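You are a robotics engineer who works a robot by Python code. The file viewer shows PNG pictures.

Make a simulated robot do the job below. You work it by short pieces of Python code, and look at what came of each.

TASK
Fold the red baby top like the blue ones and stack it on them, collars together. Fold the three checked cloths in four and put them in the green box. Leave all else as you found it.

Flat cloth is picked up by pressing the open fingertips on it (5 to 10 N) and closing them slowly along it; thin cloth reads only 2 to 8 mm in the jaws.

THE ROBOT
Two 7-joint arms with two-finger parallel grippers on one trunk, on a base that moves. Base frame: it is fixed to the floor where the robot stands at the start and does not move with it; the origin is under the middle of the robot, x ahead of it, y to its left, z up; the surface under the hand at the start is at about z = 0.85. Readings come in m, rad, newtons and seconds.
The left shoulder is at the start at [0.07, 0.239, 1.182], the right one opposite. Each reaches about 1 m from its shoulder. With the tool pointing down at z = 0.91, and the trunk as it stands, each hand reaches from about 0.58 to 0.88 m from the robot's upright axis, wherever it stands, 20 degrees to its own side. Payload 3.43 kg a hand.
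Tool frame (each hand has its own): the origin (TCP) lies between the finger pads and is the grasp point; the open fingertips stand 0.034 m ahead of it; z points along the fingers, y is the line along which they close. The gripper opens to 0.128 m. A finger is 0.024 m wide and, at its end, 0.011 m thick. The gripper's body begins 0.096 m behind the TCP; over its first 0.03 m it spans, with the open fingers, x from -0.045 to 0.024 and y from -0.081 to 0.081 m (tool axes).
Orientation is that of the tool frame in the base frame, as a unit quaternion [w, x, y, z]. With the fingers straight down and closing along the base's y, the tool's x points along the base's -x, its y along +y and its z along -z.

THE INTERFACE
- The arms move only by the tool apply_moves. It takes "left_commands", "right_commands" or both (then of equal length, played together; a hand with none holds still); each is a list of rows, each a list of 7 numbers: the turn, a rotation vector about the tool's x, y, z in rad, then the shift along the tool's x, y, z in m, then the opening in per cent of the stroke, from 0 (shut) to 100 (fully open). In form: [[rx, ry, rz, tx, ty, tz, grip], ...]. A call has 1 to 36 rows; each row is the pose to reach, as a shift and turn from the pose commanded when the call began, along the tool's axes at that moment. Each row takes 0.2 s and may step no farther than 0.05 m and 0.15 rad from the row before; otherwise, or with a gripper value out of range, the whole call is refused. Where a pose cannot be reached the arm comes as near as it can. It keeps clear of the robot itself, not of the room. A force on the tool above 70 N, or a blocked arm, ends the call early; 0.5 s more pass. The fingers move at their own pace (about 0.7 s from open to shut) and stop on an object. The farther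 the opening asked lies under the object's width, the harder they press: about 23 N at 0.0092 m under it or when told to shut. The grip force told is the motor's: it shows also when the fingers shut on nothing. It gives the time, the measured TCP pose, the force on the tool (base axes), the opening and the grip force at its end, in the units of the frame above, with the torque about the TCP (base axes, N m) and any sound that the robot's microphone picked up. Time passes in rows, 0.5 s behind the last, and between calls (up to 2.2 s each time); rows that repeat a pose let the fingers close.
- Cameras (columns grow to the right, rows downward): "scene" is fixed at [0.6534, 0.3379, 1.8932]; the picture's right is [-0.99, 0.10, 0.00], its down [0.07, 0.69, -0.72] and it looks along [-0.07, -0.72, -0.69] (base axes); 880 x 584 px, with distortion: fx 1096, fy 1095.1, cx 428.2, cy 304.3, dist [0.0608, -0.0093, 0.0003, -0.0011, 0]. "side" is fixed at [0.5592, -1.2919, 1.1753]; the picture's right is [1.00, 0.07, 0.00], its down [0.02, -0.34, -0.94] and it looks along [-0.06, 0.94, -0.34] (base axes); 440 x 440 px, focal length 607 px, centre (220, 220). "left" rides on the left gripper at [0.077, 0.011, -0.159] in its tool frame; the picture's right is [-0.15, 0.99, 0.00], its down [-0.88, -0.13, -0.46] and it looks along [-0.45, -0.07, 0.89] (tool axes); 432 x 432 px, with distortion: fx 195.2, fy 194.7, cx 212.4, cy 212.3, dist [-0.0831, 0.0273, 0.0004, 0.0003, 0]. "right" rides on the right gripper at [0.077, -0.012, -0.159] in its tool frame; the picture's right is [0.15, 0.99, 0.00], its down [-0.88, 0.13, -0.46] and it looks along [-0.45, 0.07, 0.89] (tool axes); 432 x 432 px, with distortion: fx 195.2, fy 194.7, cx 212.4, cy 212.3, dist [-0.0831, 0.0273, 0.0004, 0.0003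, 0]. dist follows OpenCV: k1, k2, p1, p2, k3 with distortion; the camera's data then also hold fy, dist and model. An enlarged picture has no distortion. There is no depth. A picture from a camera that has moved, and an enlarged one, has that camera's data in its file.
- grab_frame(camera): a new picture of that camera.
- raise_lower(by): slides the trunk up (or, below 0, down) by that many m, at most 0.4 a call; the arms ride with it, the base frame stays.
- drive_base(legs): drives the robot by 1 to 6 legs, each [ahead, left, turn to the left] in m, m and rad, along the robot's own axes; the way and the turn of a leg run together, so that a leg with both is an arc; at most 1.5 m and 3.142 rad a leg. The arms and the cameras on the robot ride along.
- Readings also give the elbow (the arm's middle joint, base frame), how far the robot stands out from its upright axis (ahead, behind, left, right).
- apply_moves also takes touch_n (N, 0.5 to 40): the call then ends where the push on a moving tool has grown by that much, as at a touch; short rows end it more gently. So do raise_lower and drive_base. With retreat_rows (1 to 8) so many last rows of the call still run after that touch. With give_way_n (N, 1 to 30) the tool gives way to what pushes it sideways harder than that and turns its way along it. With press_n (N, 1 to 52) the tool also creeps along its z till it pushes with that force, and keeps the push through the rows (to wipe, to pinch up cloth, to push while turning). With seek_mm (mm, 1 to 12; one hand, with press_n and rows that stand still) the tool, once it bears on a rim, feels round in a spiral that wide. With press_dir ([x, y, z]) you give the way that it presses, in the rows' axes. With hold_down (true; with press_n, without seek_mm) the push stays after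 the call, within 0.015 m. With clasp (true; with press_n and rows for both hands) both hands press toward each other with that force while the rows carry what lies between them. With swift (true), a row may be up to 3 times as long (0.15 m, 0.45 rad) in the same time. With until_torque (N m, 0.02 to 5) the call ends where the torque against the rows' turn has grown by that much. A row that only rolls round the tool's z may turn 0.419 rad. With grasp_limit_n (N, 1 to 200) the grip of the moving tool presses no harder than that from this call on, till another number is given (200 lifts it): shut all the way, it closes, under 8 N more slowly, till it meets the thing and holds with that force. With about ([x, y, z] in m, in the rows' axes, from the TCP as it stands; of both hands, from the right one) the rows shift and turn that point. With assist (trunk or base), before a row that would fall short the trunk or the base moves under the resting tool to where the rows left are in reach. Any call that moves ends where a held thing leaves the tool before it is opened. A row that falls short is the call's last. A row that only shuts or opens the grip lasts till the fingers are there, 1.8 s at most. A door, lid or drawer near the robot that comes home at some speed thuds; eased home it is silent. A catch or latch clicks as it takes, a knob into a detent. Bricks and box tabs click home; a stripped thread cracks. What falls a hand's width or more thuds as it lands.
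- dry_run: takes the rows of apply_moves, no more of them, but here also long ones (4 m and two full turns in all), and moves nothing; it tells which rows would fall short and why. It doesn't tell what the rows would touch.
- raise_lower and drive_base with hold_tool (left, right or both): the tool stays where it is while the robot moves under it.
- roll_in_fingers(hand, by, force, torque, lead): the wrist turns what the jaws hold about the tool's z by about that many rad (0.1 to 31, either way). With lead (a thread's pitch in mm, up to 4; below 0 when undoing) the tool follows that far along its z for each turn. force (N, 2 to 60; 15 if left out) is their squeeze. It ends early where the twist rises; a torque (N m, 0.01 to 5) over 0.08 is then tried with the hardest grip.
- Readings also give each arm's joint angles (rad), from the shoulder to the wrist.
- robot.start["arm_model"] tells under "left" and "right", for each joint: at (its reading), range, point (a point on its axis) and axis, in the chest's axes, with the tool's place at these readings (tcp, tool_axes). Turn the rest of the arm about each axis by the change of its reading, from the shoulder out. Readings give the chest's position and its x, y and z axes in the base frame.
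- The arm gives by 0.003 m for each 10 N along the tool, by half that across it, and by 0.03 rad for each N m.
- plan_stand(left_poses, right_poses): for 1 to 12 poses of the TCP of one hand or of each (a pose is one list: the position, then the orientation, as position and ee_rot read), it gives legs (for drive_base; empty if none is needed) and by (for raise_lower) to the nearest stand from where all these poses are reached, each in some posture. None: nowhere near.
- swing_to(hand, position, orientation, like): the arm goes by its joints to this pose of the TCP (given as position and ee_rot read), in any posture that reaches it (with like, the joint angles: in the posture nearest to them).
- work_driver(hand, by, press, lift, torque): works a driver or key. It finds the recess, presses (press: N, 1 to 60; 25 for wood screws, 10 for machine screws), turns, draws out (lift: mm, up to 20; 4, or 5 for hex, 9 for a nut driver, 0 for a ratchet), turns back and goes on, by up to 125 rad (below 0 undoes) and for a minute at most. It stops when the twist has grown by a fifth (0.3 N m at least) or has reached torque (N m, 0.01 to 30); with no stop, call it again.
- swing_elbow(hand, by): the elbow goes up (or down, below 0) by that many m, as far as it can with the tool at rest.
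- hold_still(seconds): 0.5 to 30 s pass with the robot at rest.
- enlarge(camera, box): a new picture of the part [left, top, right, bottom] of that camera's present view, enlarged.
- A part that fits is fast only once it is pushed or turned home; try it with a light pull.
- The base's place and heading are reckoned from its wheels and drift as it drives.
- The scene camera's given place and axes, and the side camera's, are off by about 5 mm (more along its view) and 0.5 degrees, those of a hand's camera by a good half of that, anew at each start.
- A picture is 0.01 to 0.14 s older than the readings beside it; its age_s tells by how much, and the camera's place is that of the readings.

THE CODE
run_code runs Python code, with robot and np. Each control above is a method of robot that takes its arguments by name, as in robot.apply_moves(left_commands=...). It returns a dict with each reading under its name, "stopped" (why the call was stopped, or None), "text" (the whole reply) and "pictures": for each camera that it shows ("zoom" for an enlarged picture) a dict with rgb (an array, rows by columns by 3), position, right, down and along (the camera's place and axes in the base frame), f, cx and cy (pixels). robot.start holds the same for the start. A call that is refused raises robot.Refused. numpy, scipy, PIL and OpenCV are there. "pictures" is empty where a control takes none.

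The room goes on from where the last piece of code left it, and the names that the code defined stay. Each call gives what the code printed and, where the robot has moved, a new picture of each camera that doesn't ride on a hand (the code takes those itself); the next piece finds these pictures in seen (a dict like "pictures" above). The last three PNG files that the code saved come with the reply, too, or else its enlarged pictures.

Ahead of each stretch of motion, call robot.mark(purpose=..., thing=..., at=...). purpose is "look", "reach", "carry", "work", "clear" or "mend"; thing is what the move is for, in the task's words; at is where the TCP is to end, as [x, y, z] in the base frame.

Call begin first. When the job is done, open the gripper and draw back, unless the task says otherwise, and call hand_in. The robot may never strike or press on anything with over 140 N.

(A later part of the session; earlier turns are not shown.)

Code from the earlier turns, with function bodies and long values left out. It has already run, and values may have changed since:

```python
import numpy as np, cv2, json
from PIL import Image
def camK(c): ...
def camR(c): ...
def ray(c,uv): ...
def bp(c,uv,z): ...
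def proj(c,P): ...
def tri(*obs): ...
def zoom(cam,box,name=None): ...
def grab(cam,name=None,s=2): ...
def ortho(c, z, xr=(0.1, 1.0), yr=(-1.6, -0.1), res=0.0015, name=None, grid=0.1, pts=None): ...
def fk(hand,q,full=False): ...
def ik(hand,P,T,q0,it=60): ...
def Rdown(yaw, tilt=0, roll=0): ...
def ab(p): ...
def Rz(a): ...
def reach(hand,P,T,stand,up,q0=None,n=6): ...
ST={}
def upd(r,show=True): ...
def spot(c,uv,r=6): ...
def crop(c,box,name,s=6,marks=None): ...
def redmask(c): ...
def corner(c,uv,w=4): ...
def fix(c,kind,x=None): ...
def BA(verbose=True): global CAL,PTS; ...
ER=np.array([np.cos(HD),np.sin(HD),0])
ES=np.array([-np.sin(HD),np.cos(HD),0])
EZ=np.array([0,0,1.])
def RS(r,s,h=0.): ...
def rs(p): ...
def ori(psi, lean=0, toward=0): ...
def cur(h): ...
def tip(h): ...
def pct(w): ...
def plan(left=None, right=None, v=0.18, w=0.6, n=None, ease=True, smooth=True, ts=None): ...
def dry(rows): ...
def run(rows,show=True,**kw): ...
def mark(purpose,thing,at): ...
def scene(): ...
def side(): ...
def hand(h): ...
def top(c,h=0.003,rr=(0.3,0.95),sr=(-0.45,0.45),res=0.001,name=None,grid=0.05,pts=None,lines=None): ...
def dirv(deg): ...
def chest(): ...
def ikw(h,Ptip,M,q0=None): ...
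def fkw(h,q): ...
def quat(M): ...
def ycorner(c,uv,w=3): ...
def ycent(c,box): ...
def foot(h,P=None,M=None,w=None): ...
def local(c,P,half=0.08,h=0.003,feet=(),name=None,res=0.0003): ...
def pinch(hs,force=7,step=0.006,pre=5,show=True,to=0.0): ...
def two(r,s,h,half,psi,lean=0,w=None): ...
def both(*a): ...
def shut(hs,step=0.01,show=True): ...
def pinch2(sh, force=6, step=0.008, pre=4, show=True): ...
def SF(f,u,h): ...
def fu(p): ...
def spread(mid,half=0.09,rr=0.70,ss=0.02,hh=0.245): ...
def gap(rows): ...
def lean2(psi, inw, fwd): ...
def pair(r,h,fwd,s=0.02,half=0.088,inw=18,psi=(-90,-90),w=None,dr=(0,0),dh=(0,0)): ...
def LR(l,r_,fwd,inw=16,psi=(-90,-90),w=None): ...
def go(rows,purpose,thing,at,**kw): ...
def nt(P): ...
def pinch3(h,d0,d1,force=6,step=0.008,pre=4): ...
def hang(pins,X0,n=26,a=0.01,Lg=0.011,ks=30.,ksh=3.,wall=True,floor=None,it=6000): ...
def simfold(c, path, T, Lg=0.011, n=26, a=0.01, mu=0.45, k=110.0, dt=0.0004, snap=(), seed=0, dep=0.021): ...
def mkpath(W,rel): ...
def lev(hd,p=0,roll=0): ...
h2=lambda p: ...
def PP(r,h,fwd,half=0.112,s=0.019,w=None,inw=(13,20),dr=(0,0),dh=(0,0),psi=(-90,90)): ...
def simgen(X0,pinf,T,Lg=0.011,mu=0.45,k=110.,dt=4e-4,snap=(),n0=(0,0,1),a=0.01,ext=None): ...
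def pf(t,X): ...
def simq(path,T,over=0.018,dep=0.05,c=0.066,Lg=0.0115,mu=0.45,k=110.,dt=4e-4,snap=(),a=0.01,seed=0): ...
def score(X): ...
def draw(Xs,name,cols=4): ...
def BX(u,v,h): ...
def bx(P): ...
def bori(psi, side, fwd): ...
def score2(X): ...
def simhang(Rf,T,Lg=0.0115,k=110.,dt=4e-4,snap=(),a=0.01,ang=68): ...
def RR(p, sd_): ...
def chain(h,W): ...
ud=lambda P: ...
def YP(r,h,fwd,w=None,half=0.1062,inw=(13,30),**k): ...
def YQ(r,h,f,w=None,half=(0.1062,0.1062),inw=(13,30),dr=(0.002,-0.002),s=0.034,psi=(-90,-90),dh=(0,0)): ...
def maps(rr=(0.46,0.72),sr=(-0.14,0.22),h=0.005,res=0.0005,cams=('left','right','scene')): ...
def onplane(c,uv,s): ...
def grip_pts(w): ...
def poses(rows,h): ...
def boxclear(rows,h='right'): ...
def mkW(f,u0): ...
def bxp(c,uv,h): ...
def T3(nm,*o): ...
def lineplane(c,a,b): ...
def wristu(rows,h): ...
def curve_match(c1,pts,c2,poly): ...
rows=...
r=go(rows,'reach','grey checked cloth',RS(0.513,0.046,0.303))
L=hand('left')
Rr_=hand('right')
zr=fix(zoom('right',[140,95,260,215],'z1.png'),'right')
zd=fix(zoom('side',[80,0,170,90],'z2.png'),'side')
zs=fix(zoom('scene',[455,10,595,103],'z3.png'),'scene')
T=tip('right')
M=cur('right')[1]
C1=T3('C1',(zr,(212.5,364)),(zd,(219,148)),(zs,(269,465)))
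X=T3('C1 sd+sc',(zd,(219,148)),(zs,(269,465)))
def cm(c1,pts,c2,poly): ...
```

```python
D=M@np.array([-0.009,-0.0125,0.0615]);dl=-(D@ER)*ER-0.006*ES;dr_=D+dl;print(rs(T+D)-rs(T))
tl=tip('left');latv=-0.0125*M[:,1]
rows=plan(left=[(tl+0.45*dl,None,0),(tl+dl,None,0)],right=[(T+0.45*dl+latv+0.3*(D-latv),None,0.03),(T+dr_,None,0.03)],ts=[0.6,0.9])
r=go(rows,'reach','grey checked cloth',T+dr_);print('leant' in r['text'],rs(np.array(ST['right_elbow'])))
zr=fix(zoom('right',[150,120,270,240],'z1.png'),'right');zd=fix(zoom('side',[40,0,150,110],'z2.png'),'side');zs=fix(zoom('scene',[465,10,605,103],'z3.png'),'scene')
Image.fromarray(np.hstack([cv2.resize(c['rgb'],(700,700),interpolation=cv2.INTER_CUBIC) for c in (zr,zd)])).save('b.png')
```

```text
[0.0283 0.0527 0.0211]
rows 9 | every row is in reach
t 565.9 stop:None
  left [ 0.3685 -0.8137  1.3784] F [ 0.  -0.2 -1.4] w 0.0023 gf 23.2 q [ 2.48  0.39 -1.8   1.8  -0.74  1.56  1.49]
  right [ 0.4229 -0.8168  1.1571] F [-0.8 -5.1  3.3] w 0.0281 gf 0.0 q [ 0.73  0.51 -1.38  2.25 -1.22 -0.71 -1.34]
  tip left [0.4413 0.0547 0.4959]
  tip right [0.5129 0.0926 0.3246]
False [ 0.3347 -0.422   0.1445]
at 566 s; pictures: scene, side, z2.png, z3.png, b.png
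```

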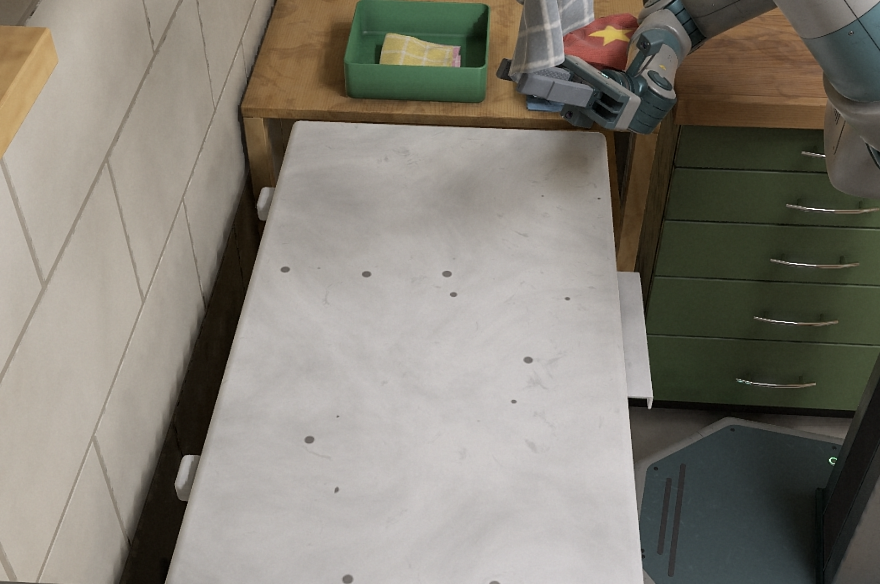

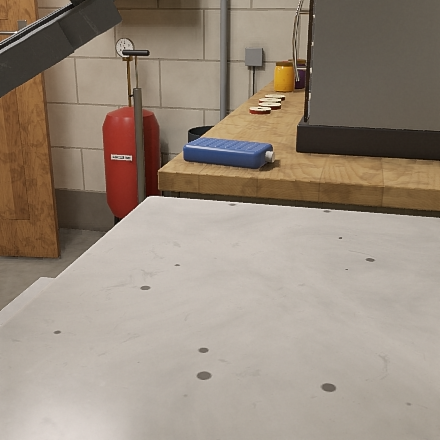

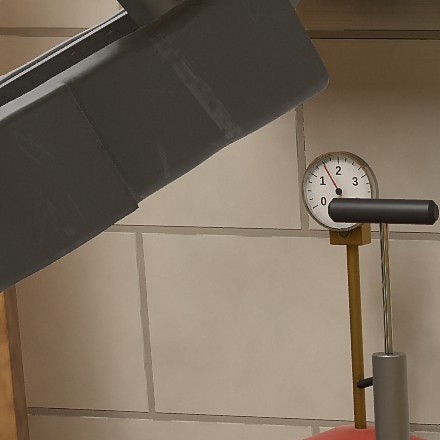

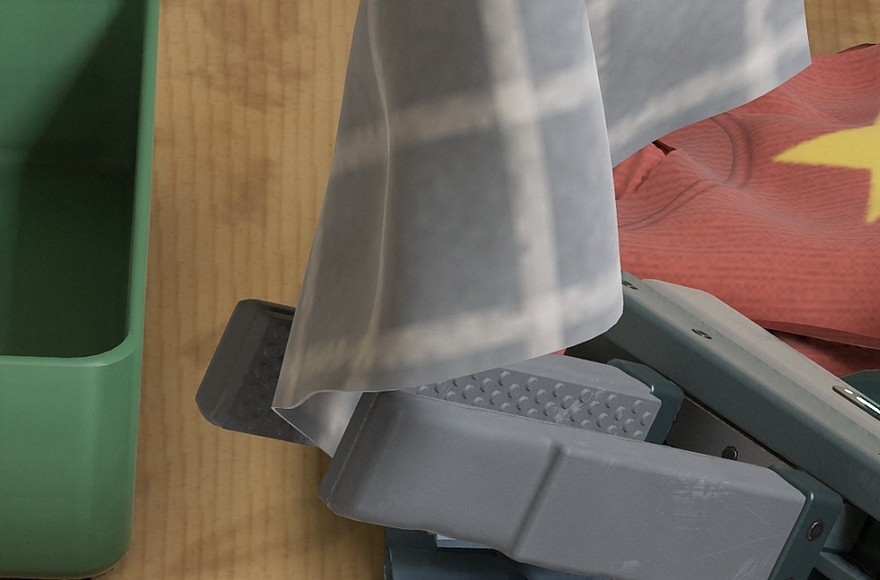

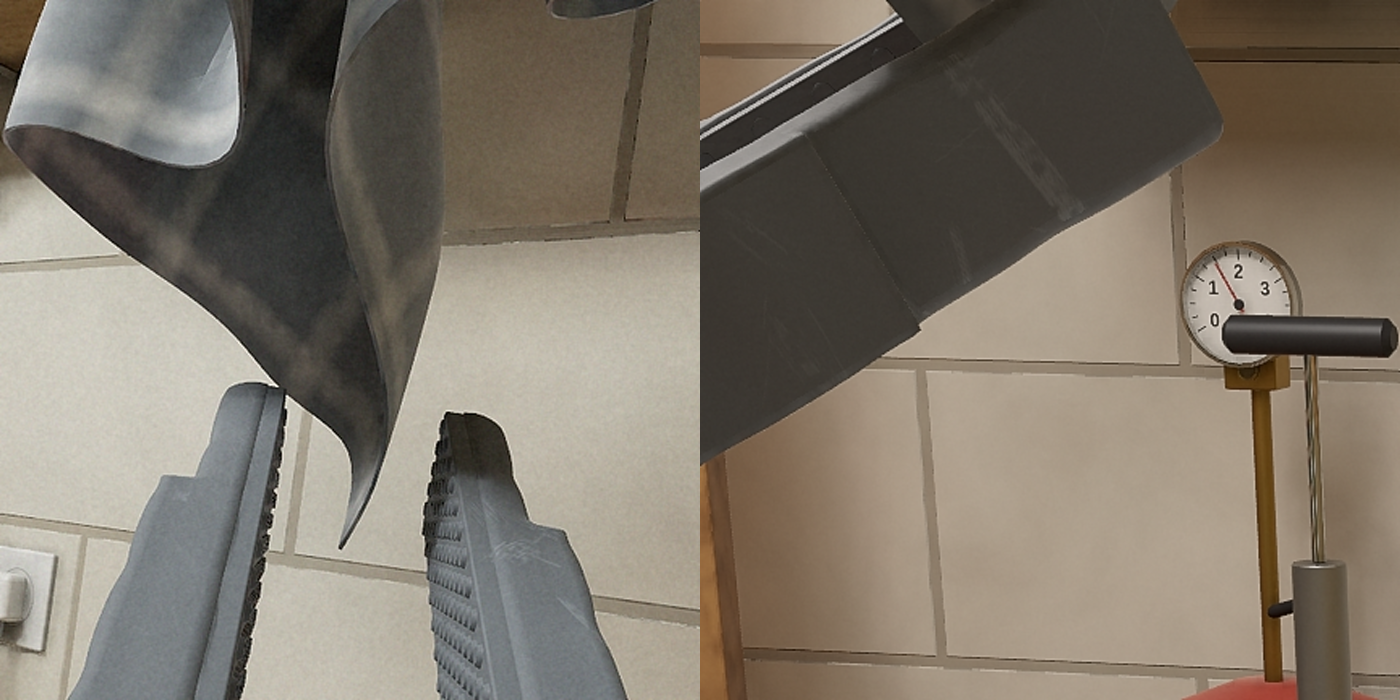

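```python
t=tip('right');M=cur('right')[1]
rows=plan(right=[(t,None,0.022),(t+0.0008*EZ,None,0),(t+0.0012*EZ,None,0)],ts=[.3,.4,.3],ease=False)
mark('reach','grey checked cloth',t);r=run(rows)
zl=fix(zoom('left',[300,90,432,240],'z1.png'),'left');zr=fix(zoom('right',[150,120,270,240],'z2.png'),'right');zs=fix(zoom('scene',[520,0,760,140],'z3.png'),'scene')
```

```text
t 567.1 stop:None
  left [ 0.3686 -0.8137  1.3783] F [ 0.  -0.3 -1.3] w 0.0023 gf 23.0 q [ 2.48  0.39 -1.8   1.8  -0.74  1.56  1.49]
  right [ 0.4226 -0.8175  1.1583] F [-0.2 -5.   3.3] w 0.0020 gf 22.6 q [ 0.74  0.51 -1.38  2.26 -1.22 -0.71 -1.35]
  tip right [0.5129 0.0919 0.3257]
at 568 s; pictures: scene, side, z1.png, z2.png, z3.png
```

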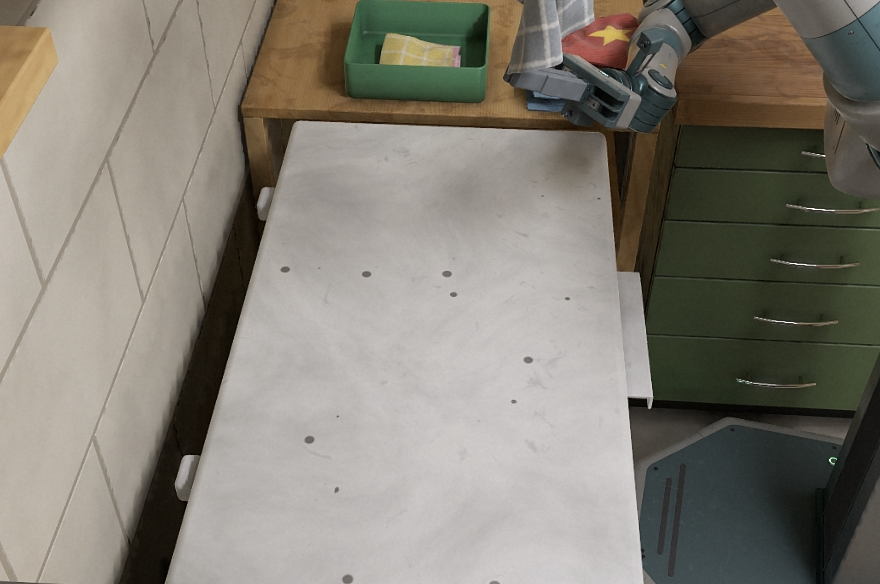

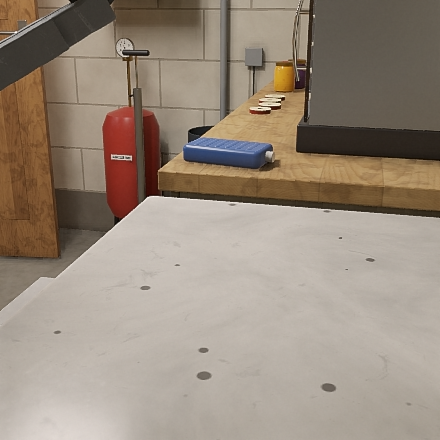

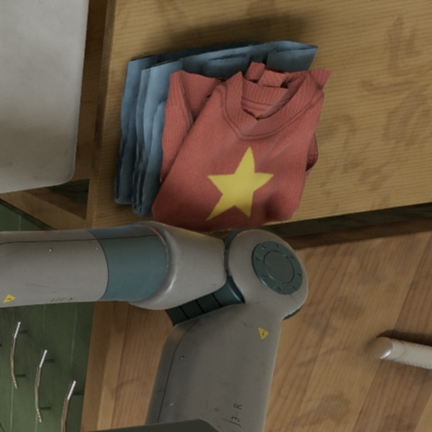

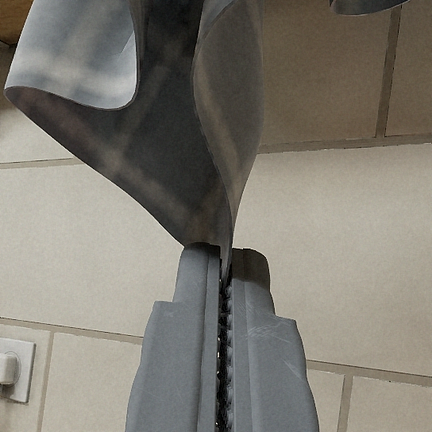

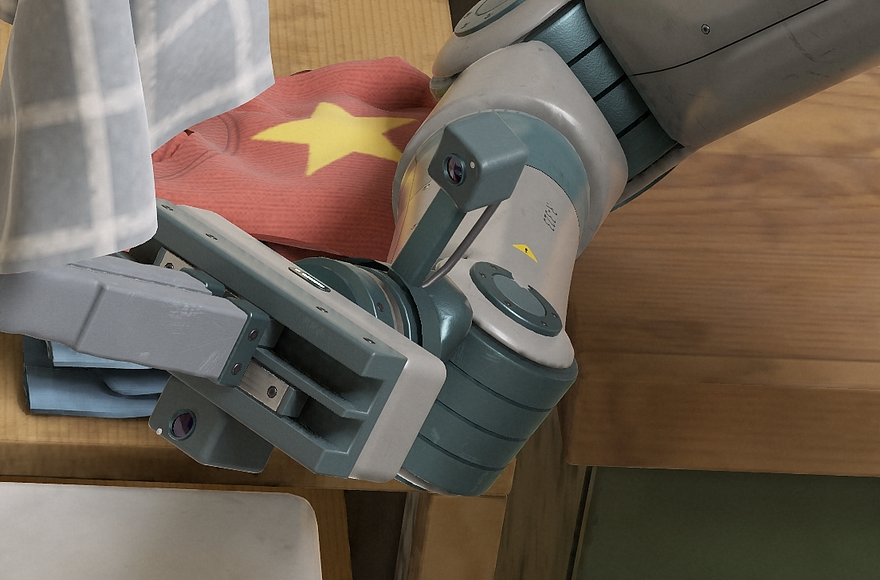

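```python
rows=plan(left=[(RS(0.458,0.112,0.478),lean2(-8,-5,0),0),(RS(0.487,0.165,0.43),lev(-38,75),0),(RS(0.507,0.168,0.362),lev(-62,62),0),(RS(0.512,0.150,0.315),lev(-68,50),0.004),(RS(0.506,0.165,0.305),lev(-68,40),0.03),(RS(0.475,0.215,0.27),lev(-64,15),0.03)],
          right=[(RS(0.512,0.055,0.335),lev(57,-8),0),(RS(0.518,0.03,0.362),lev(66,20),0),(RS(0.52,0.025,0.398),lev(73,45),0),(RS(0.522,0.023,0.422),lev(77,62),0),(RS(0.524,0.022,0.428),lev(79,74),0),(RS(0.528,0.02,0.432),lev(80,100),0)],ts=[0.9,1.1,0.95,0.7,0.5,1.0])
print(gap(rows).round(3));wristu(rows,'left');wristu(rows,'right')
def handclear(rows):
    A=poses(rows,'left');B=poses(rows,'right');o=[]
    wr=np.array([[0.06*np.cos(a),0.06*np.sin(a),z] for a in np.arange(0,6.28,0.6) for z in (-.2,-.25,-.3,-.35,-.39)])
    for k in range(len(A[0])):
        a=A[0][k]+np.r_[grip_pts(A[2][k]),wr]@A[1][k].T;b=B[0][k]+np.r_[grip_pts(B[2][k]),wr]@B[1][k].T
        o.append(np.linalg.norm(a[:,None]-b[None],axis=2).min())
    print('hands',np.round(o,3))
handclear(rows);d=dry(rows)
```

```text
[0.185 0.179 0.173 0.168 0.164 0.162 0.16  0.159 0.159 0.158 0.155 0.149
 0.145 0.143 0.145 0.148 0.152 0.157 0.163 0.17  0.179 0.189 0.199 0.211
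 0.225 0.24  0.252 0.259]
left wrist u max when high 0.483
right wrist u max when high 0.543
hands [0.166 0.161 0.155 0.148 0.144 0.14  0.137 0.135 0.134 0.132 0.128 0.123
 0.118 0.117 0.119 0.124 0.129 0.134 0.139 0.146 0.156 0.165 0.175 0.186
 0.199 0.214 0.226 0.233]
rows 28 | every row is in reach
at 568 s; pictures: scene, side
```

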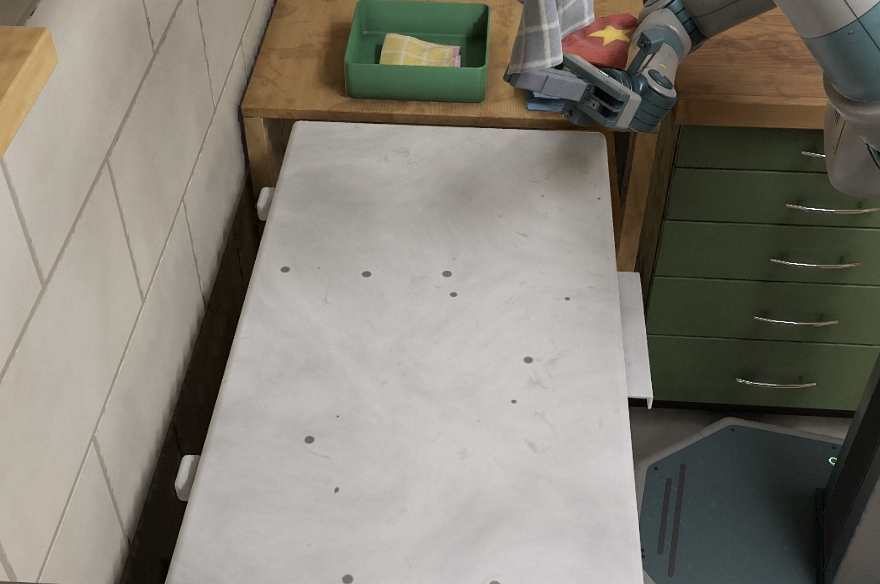

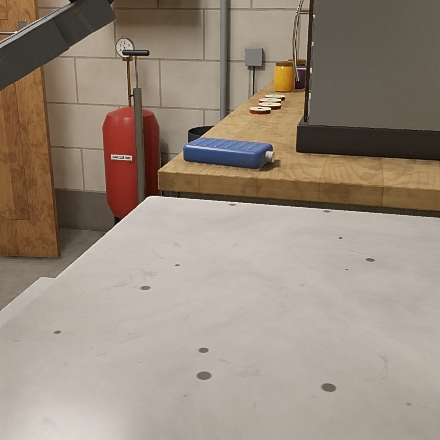

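```python
rows=plan(left=[(RS(0.458,0.112,0.478),lean2(-8,-5,0),0),(RS(0.487,0.165,0.43),lev(-38,75),0),(RS(0.507,0.168,0.362),lev(-62,62),0),(RS(0.512,0.148,0.318),lev(-68,50),0),(RS(0.509,0.155,0.31),lev(-68,41),0.03),(RS(0.475,0.215,0.27),lev(-64,15),0.03)],
          right=[(RS(0.508,0.055,0.337),lev(57,-8),0),(RS(0.516,0.03,0.364),lev(66,20),0),(RS(0.52,0.025,0.398),lev(73,45),0),(RS(0.522,0.023,0.42),lev(77,62),0),(RS(0.524,0.022,0.426),lev(79,74),0),(RS(0.528,0.02,0.432),lev(80,100),0)],ts=[0.9,1.1,0.95,0.7,0.55,1.0])
r=go(rows,'work','grey checked cloth',RS(0.528,0.02,0.432));print('leant' in r['text'],rs(np.array(ST['right_elbow'])))
L=hand('left');Rr_=hand('right')
Image.fromarray(np.hstack([cv2.resize(L['rgb'],(800,800),interpolation=cv2.INTER_CUBIC),cv2.resize(Rr_['rgb'],(800,800),interpolation=cv2.INTER_CUBIC)])).save('b.png')
```

```text
rows 28 | every row is in reach
t 574.5 stop:None
  left [ 0.4483 -0.6417  1.1261] F [-2.7  0.6  3.6] w 0.0289 gf 0.2 q [ 1.31  1.54 -1.61  2.35 -0.44  0.28 -1.41]
  right [ 0.4418 -0.8701  1.3142] F [-0.3 -0.1 -0.9] w 0.0020 gf 23.1 q [ 2.55 -0.05 -2.27  1.47 -0.51  1.41 -0.45]
  tip left [0.4739 0.2138 0.2688]
  tip right [0.528  0.0201 0.4322]
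False [ 0.3237 -0.1948  0.7745]
at 575 s; pictures: scene, side, b.png
```

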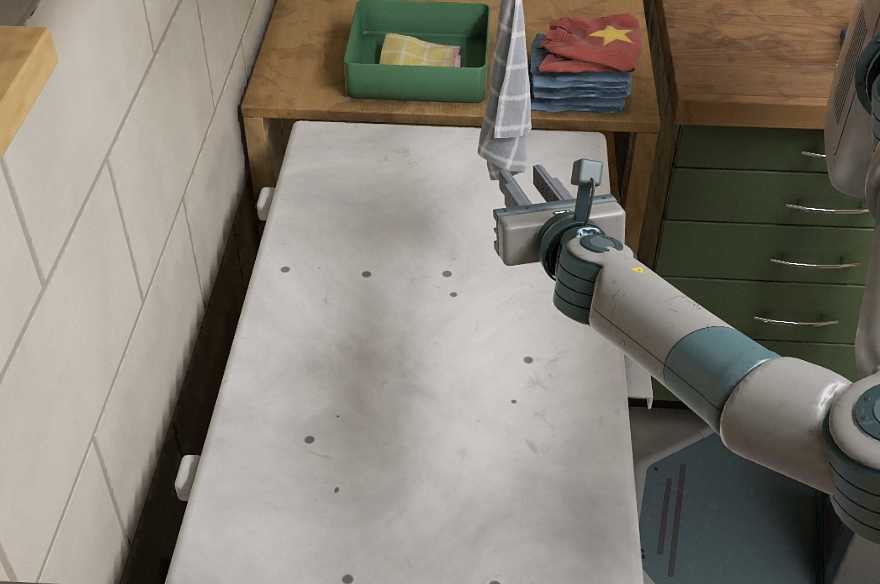

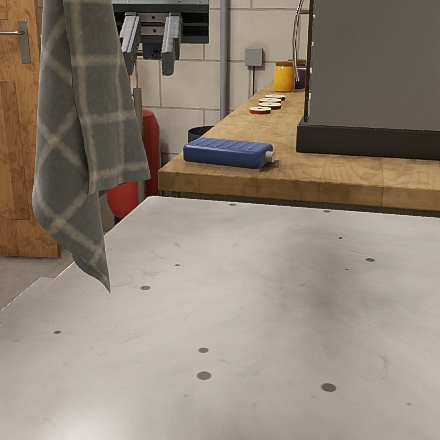

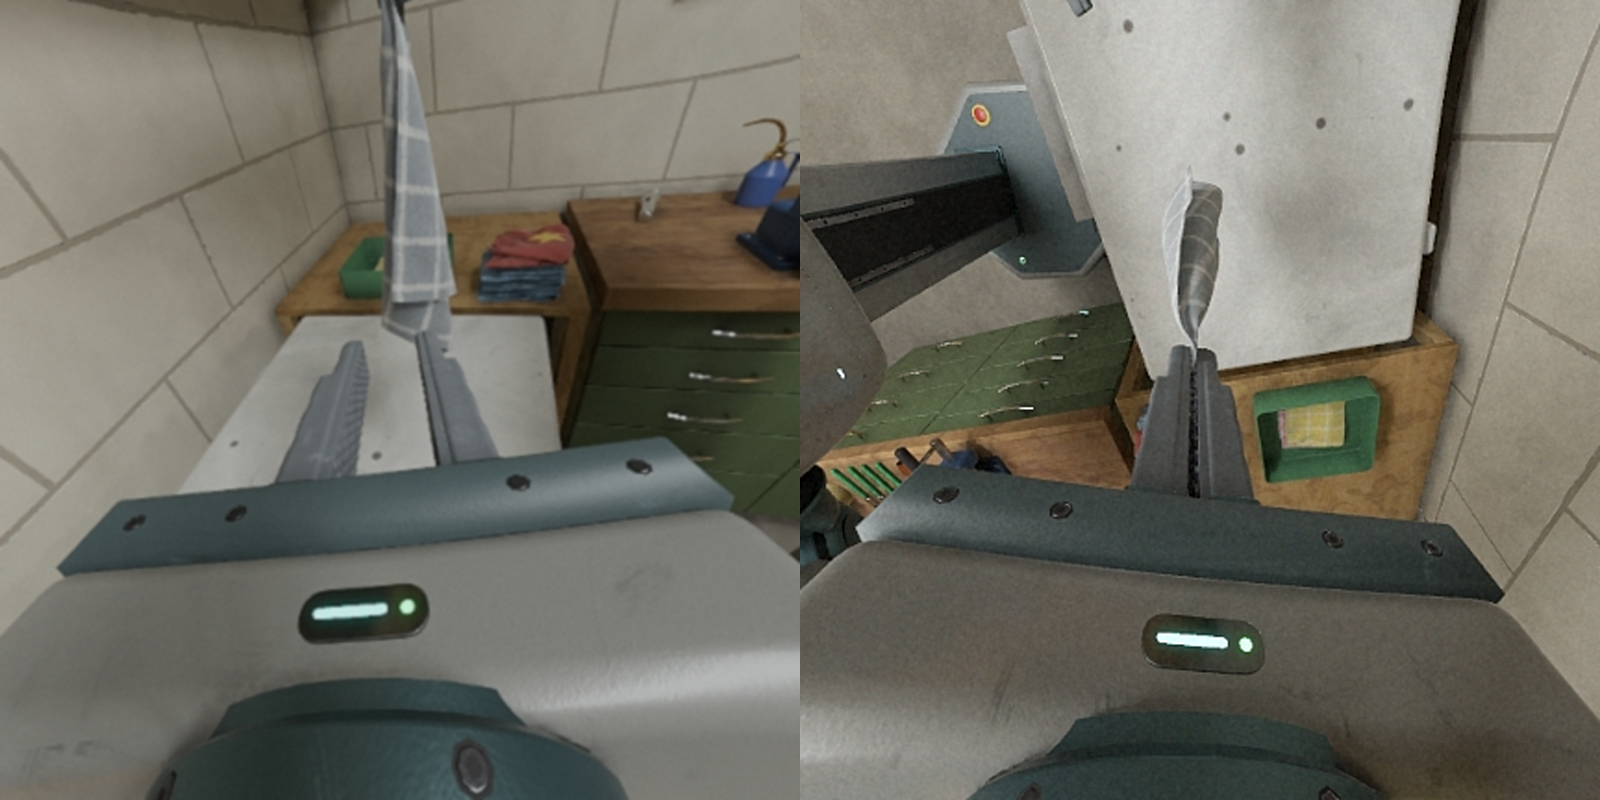

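```python
zl=fix(zoom('left',[175,100,285,210],'z1.png'),'left');zr=fix(zoom('right',[160,85,265,190],'t1.png'),'right');zd=fix(zoom('side',[0,100,200,300],'z2.png'),'side');zs=fix(zoom('scene',[415,70,595,190],'z3.png'),'scene')
Image.fromarray(np.hstack([cv2.resize(c['rgb'],(648,648),interpolation=cv2.INTER_CUBIC) for c in (zl,zr,zd)])).save('b.png')
```

```text
at 576 s; pictures: z2.png, z3.png, b.png
```

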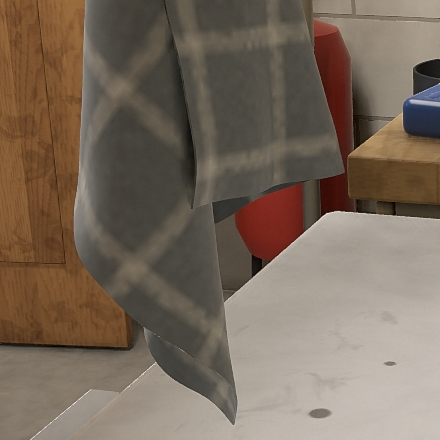

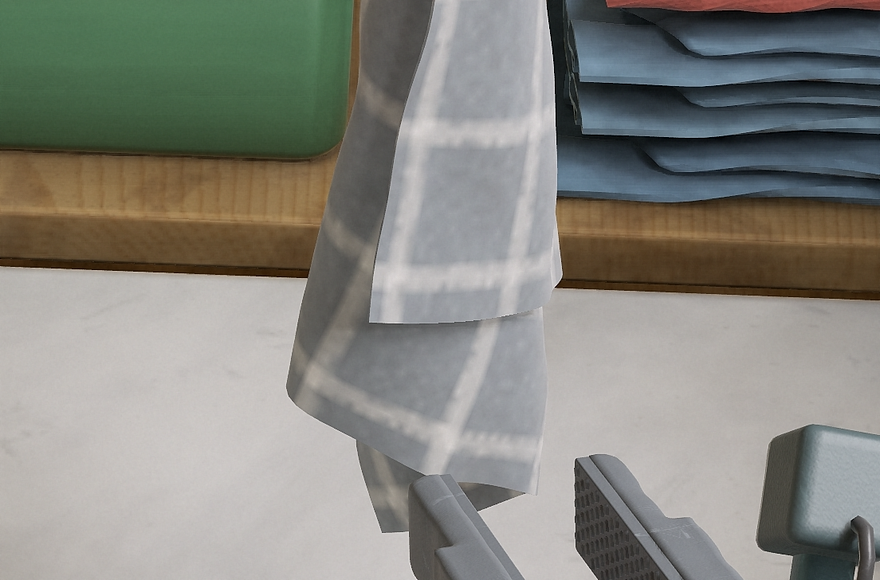

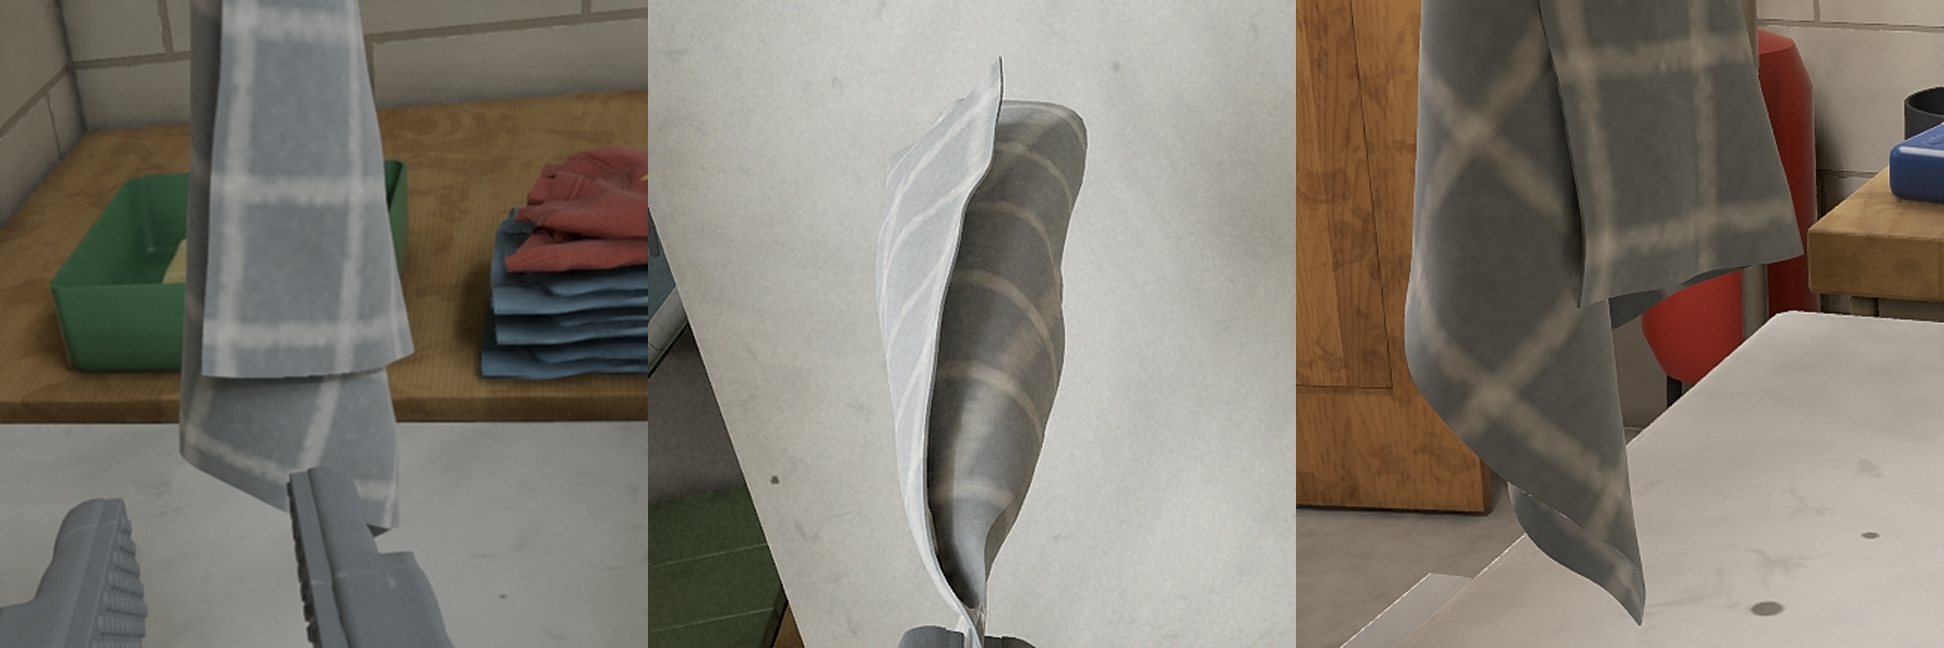

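```python
T=tip('right');M=cur('right')[1];a=1/1.5
N1=T3('N1',(zl,(202*a,377*a)),(zr,(352*a,57*a)),(zs,(370,323)))
print('bottom edge');be=cm(zl,[(240*a,378*a),(280*a,378*a),(345*a,372*a),(395*a,360*a)],zr,np.array([(352,57),(330,85),(312,100),(280,128),(245,155),(232,200)])*a)
print('bottom edge 2');be2=cm(zl,[(240*a,378*a),(280*a,378*a),(345*a,372*a),(395*a,360*a)],zs,[(370,323),(430,324),(490,318),(545,305),(562,280)])
print('upright edge');ue=cm(zl,[(204*a,330*a),(207*a,250*a),(211*a,150*a),(220*a,20*a)],zr,np.array([(352,57),(353,100),(343,160),(318,210),(298,290),(285,400),(281,500)])*a)
print('cross',rs(T3('x',(zl,(226*a,335*a)),(zs,(395,280)))),rs(T3('x2',(zl,(350*a,333*a)),(zs,(517,270)))))
N2=T3('low',(zd,(234,425)),(zs,(381,532)))
print(np.linalg.norm(N1-T))
```

```text
N1 [0.5332 0.1018 0.2387] [0.0005, 0.0013, 0.0012]
bottom edge
(160.0, 252.0) [0.5252 0.0933 0.235 ] [0.0, 0.0] tool [ 0.1037 -0.0152  0.1824]
(186.66666666666666, 252.0) [0.5156 0.0863 0.232 ] [0.0, 0.0] tool [ 0.0957 -0.0234  0.1868]
(230.0, 248.0) [0.5004 0.0723 0.2278] [0.0, 0.0] tool [ 0.0803 -0.036   0.1937]
(263.3333333333333, 240.0) [0.4928 0.0631 0.226 ] [0.005, 0.005] tool [ 0.0704 -0.0419  0.1972]
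bottom edge 2
(160.0, 252.0) [0.5211 0.1013 0.2397] [0.0, 0.0] tool [ 0.11   -0.0206  0.1765]
(186.66666666666666, 252.0) [0.5131 0.0917 0.2352] [0.0, 0.0] tool [ 0.1001 -0.0269  0.1828]
(230.0, 248.0) [0.4994 0.0749 0.2293] [0.0, 0.0] tool [ 0.0825 -0.0375  0.1918]
(263.3333333333333, 240.0) [0.4923 0.0489 0.22  ] [0.0, 0.0] tool [ 0.0575 -0.0399  0.2055]
upright edge
(136.0, 220.0) [0.5347 0.0932 0.2494] [0.0, 0.0] tool [ 0.1028 -0.0059  0.1679]
(138.0, 166.66666666666666) [0.5332 0.0869 0.2704] [0.0, 0.0] tool [ 0.0929 -0.0063  0.1483]
(140.66666666666666, 100.0) [0.5304 0.0816 0.2954] [0.0, 0.0] tool [ 0.0831 -0.0081  0.1246]
(146.66666666666666, 13.333333333333332) [0.526  0.0756 0.3247] [0.0001, 0.0001] tool [ 0.0717 -0.0115  0.0969]
x [0.5269 0.0955 0.2491] [0.0005, 0.0005]
x2 [0.4997 0.0678 0.2382] [0.0001, 0.0001]
cross [0.5269 0.0955 0.2491] [0.4997 0.0678 0.2382]
low [0.5411 0.0282 0.1139] [0.0009, 0.0009]
0.21011209113872348
at 576 s; pictures: none, as the robot has not moved
```

```python
dpsi=65;Tn=RS(0.562,0.012,0.432);Rq=Rz(np.radians(dpsi));N1p=Tn+Rq@(N1-T);print(rs(N1p))
Ml=lev(-70,8,-12);pre=N1p-0.04*dirv(-70)+0.012*EZ
rows=plan(left=[(RS(0.468,0.16,0.262),lev(-67,11,-6),0.03),(pre,Ml,0.03)],right=[(RS(0.546,0.016,0.432),Rz(np.radians(38))@M,0),(Tn,Rq@M,0)],ts=[1.1,1.0])
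wristu(rows,'right')
r=go(rows,'reach','grey checked cloth',pre);print('leant' in r['text'],rs(np.array(ST['left_elbow'])))
zl=fix(zoom('left',[150,90,300,240],'z1.png'),'left');zr=fix(zoom('right',[130,50,280,200],'t1.png'),'right');zd=fix(zoom('side',[0,40,200,240],'z2.png'),'side');zs=fix(zoom('scene',[440,50,620,170],'z3.png'),'scene')
Image.fromarray(np.hstack([cv2.resize(c['rgb'],(648,648),interpolation=cv2.INTER_CUBIC) for c in (zl,zr,zd)])).save('b.png')
```

```text
[0.4901 0.0513 0.2385]
right wrist u max when high 0.541
rows 12 | every row is in reach
t 578.9 stop:None
  left [ 0.413  -0.76    1.1046] F [-3.5  0.8  4.3] w 0.0289 gf 0.0 q [ 1.09  1.23 -1.5   2.37 -0.17  0.06 -1.59]
  right [ 0.4648 -0.8895  1.3141] F [-0.5  0.3 -1.3] w 0.0020 gf 22.9 q [ 2.4   0.13 -1.99  1.56 -0.9   1.43 -1.33]
  tip left [0.4769 0.0883 0.2515]
  tip right [0.5618 0.0116 0.4321]
False [0.2243 0.631  0.3525]
at 579 s; pictures: scene, side, z2.png, z3.png, b.png
```

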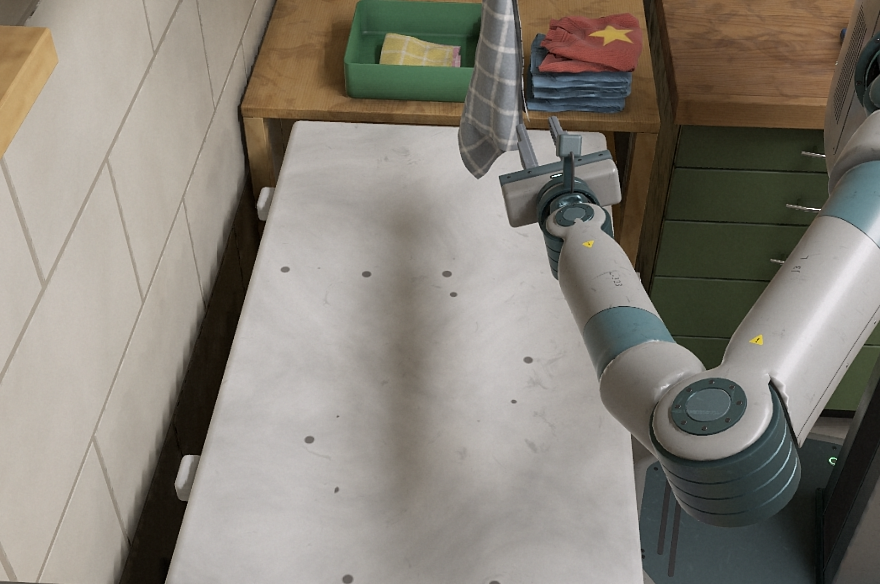

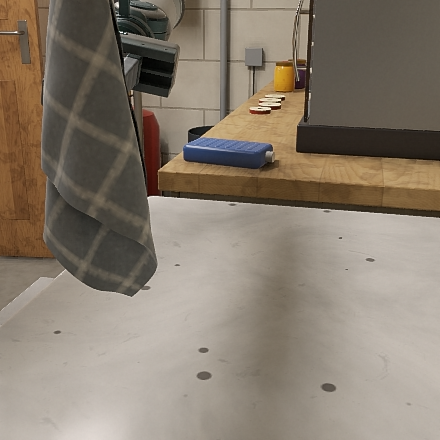

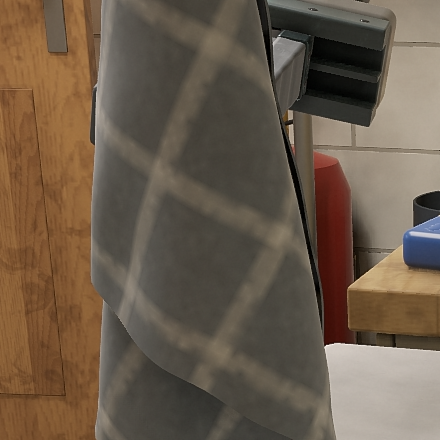

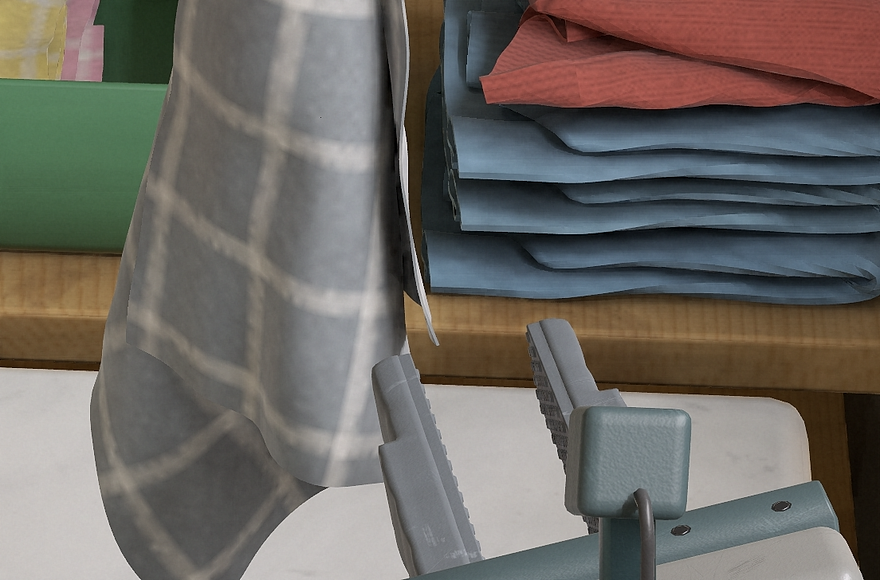

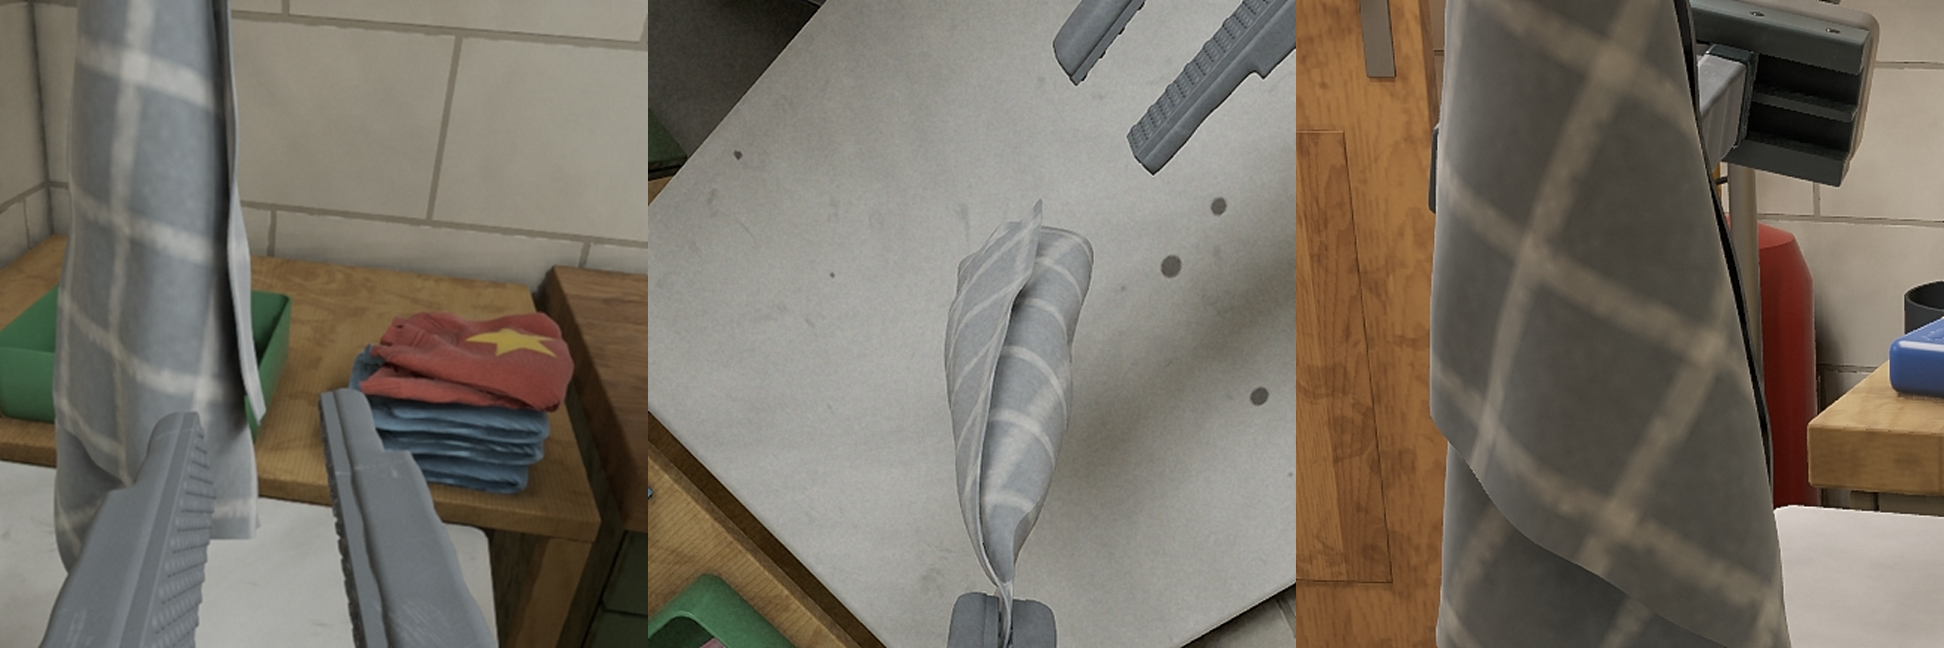

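```python
T=tip('left');M=cur('left')[1]
def TT(nm,*o):
    X,e=tri(*o);print(nm,rs(X).round(4),e,'tool',((X-T)@M).round(4));return X
N1=TT('N1',(zl,(260*a,420*a)),(zr,(391*a,200*a)),(zs,(437,346)))
for l in [(125,235),(135,72),(203,388),(215,255),(120,372)]:
    for s_ in [(255,262),(278,135),(352,445),(372,312),(380,160),(250,385)]:
        X,e=tri((zl,(l[0]*a,l[1]*a)),(zs,s_))
        if e[0]<0.0015: print(l,s_,rs(X).round(3),e,'tool',((X-T)@M).round(4),'in right',(proj(zr,X)*1.5).round())
print('upright');ue=cm(zl,[(252*a,370*a),(247*a,300*a),(238*a,200*a),(230*a,80*a)],zr,np.array([(391,200),(392,225),(385,265),(362,300),(345,360),(337,450),(335,520)])*a)
```

```text
N1 [0.4912 0.0562 0.2407] [0.0023, 0.0017, 0.0019] tool [-0.0054 -0.0037  0.0363]
(125, 235) (278, 135) [0.54  0.04  0.285] [0.0007, 0.0007] tool [ 0.0505 -0.0336  0.0615] in right [406. 361.]
(203, 388) (372, 312) [0.508 0.058 0.248] [0.0013, 0.0013] tool [ 0.0061 -0.0181  0.0397] in right [410. 241.]
(215, 255) (380, 160) [0.512 0.041 0.283] [0.0003, 0.0003] tool [ 0.0417 -0.0083  0.0519] in right [375. 287.]
upright
(168.0, 246.66666666666666) [0.4927 0.0565 0.2581] [0.0, 0.0] tool [ 0.0118 -0.0015  0.0341]
(164.66666666666666, 200.0) [0.4956 0.0554 0.2776] [0.0, 0.0] tool [0.0315 0.0002 0.0335]
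(158.66666666666666, 133.33333333333331) [0.501  0.0512 0.3021] [0.0, 0.0] tool [0.0568 0.0018 0.036 ]
(153.33333333333331, 53.33333333333333) [0.5105 0.0361 0.3277] [0.0, 0.0] tool [0.0847 0.0039 0.0498]
at 579 s; pictures: none, as the robot has not moved
```

```python
zr2=fix(zoom('right',[190,85,262,157],'t1.png'),'right');zl2=fix(zoom('left',[152,140,242,230],'t2.png'),'left')
def enh(im):
    im=cv2.resize(im,(864,864),interpolation=cv2.INTER_CUBIC).astype(float);lo,hi=np.percentile(im,[1,99.5]);return ((im-lo)/(hi-lo)*255).clip(0,255).astype(np.uint8)
A=enh(zl2['rgb']);B=enh(zr2['rgb'])
Image.fromarray(np.hstack([A,B])).save('b.png')
for uv in [(203,388),(215,255),(125,235),(120,372),(225,527)]:
    d_=ray(zl,(uv[0]*a,uv[1]*a))[0];p=np.array(zl['position']);o=[]
    for zt in (0.04,0.055,0.07,0.085):
        t_=(zt-(p-T)@M[:,2])/(d_@M[:,2]);o.append((proj(zr2,p+t_*d_)*2+[864,0]).round().astype(int).tolist())
    print(uv,o)
```

```text
(203, 388) [[1281, 220], [1215, 299], [1155, 373], [1098, 441]]
(215, 255) [[1245, 277], [1172, 366], [1104, 448], [1040, 526]]
(125, 235) [[1374, 429], [1306, 520], [1243, 604], [1184, 683]]
(120, 372) [[1396, 359], [1335, 439], [1278, 514], [1226, 583]]
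(225, 527) [[1266, 108], [1207, 177], [1151, 241], [1100, 300]]
at 579 s; pictures: t1.png, t2.png, b.png
```

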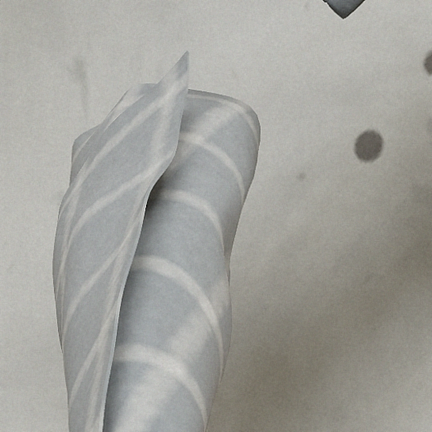

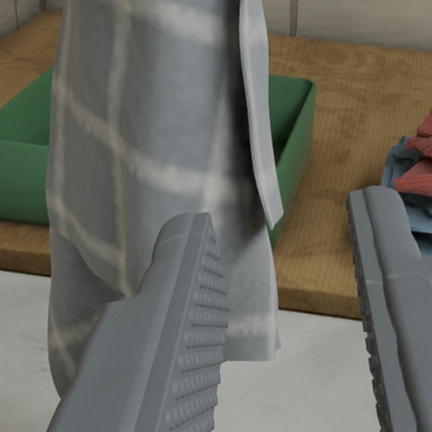

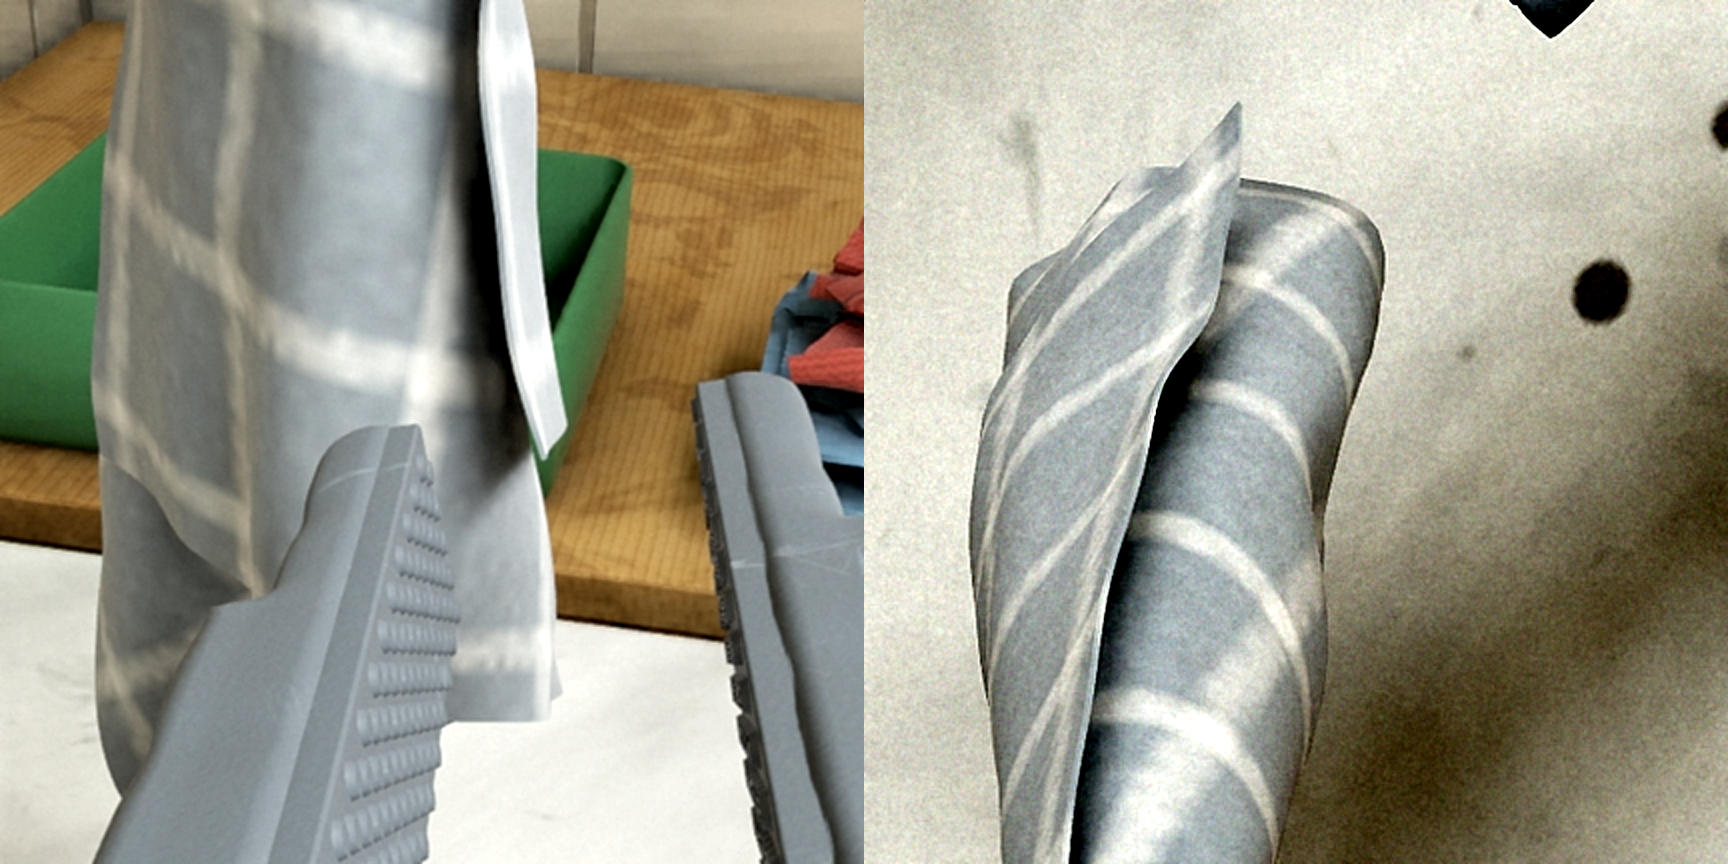

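```python
for uv in [(543/2,457/2),(520/2,380/2),(500/2,280/2)]:
    d_=ray(zl2,uv)[0];p=np.array(zl2['position']);t_=(0.035-(p-T)@M[:,2])/(d_@M[:,2]);print(((p+t_*d_-T)@M).round(4))
tp=lambda x,y,z:T+M@np.array([x,y,z])
rows=plan(left=[(tp(0.003,0.0005,0.022),None,0.018),(tp(0.005,0.001,0.042),None,0.018),(tp(0.005,0.009,0.057),None,0.018)],ts=[0.5,0.5,0.6])
r=go(rows,'reach','grey checked cloth',tp(0.005,0.009,0.057))
zr2=fix(zoom('right',[180,70,275,165],'t1.png'),'right');zl2=fix(zoom('left',[160,140,250,230],'t2.png'),'left');zs=fix(zoom('scene',[470,70,590,150],'z3.png'),'scene')
Image.fromarray(np.hstack([enh(zl2['rgb']),enh(zr2['rgb'])])).save('b.png')
```

```text
[-0.0051 -0.0041  0.035 ]
[ 0.0056 -0.0054  0.035 ]
[ 0.0187 -0.0058  0.035 ]
rows 10 | every row is in reach
t 581.6 stop:None
  left [ 0.4062 -0.8174  1.1038] F [-2.   1.1  4.6] w 0.0199 gf 0.1 q [ 1.17  1.07 -1.59  2.37 -0.18 -0.11 -1.57]
  right [ 0.4648 -0.8897  1.3141] F [-0.4  0.6 -1.2] w 0.0020 gf 23.7 q [ 2.4   0.12 -1.99  1.56 -0.9   1.43 -1.33]
  tip left [0.4894 0.0319 0.2508]
at 582 s; pictures: scene, side, t2.png, z3.png, b.png
```

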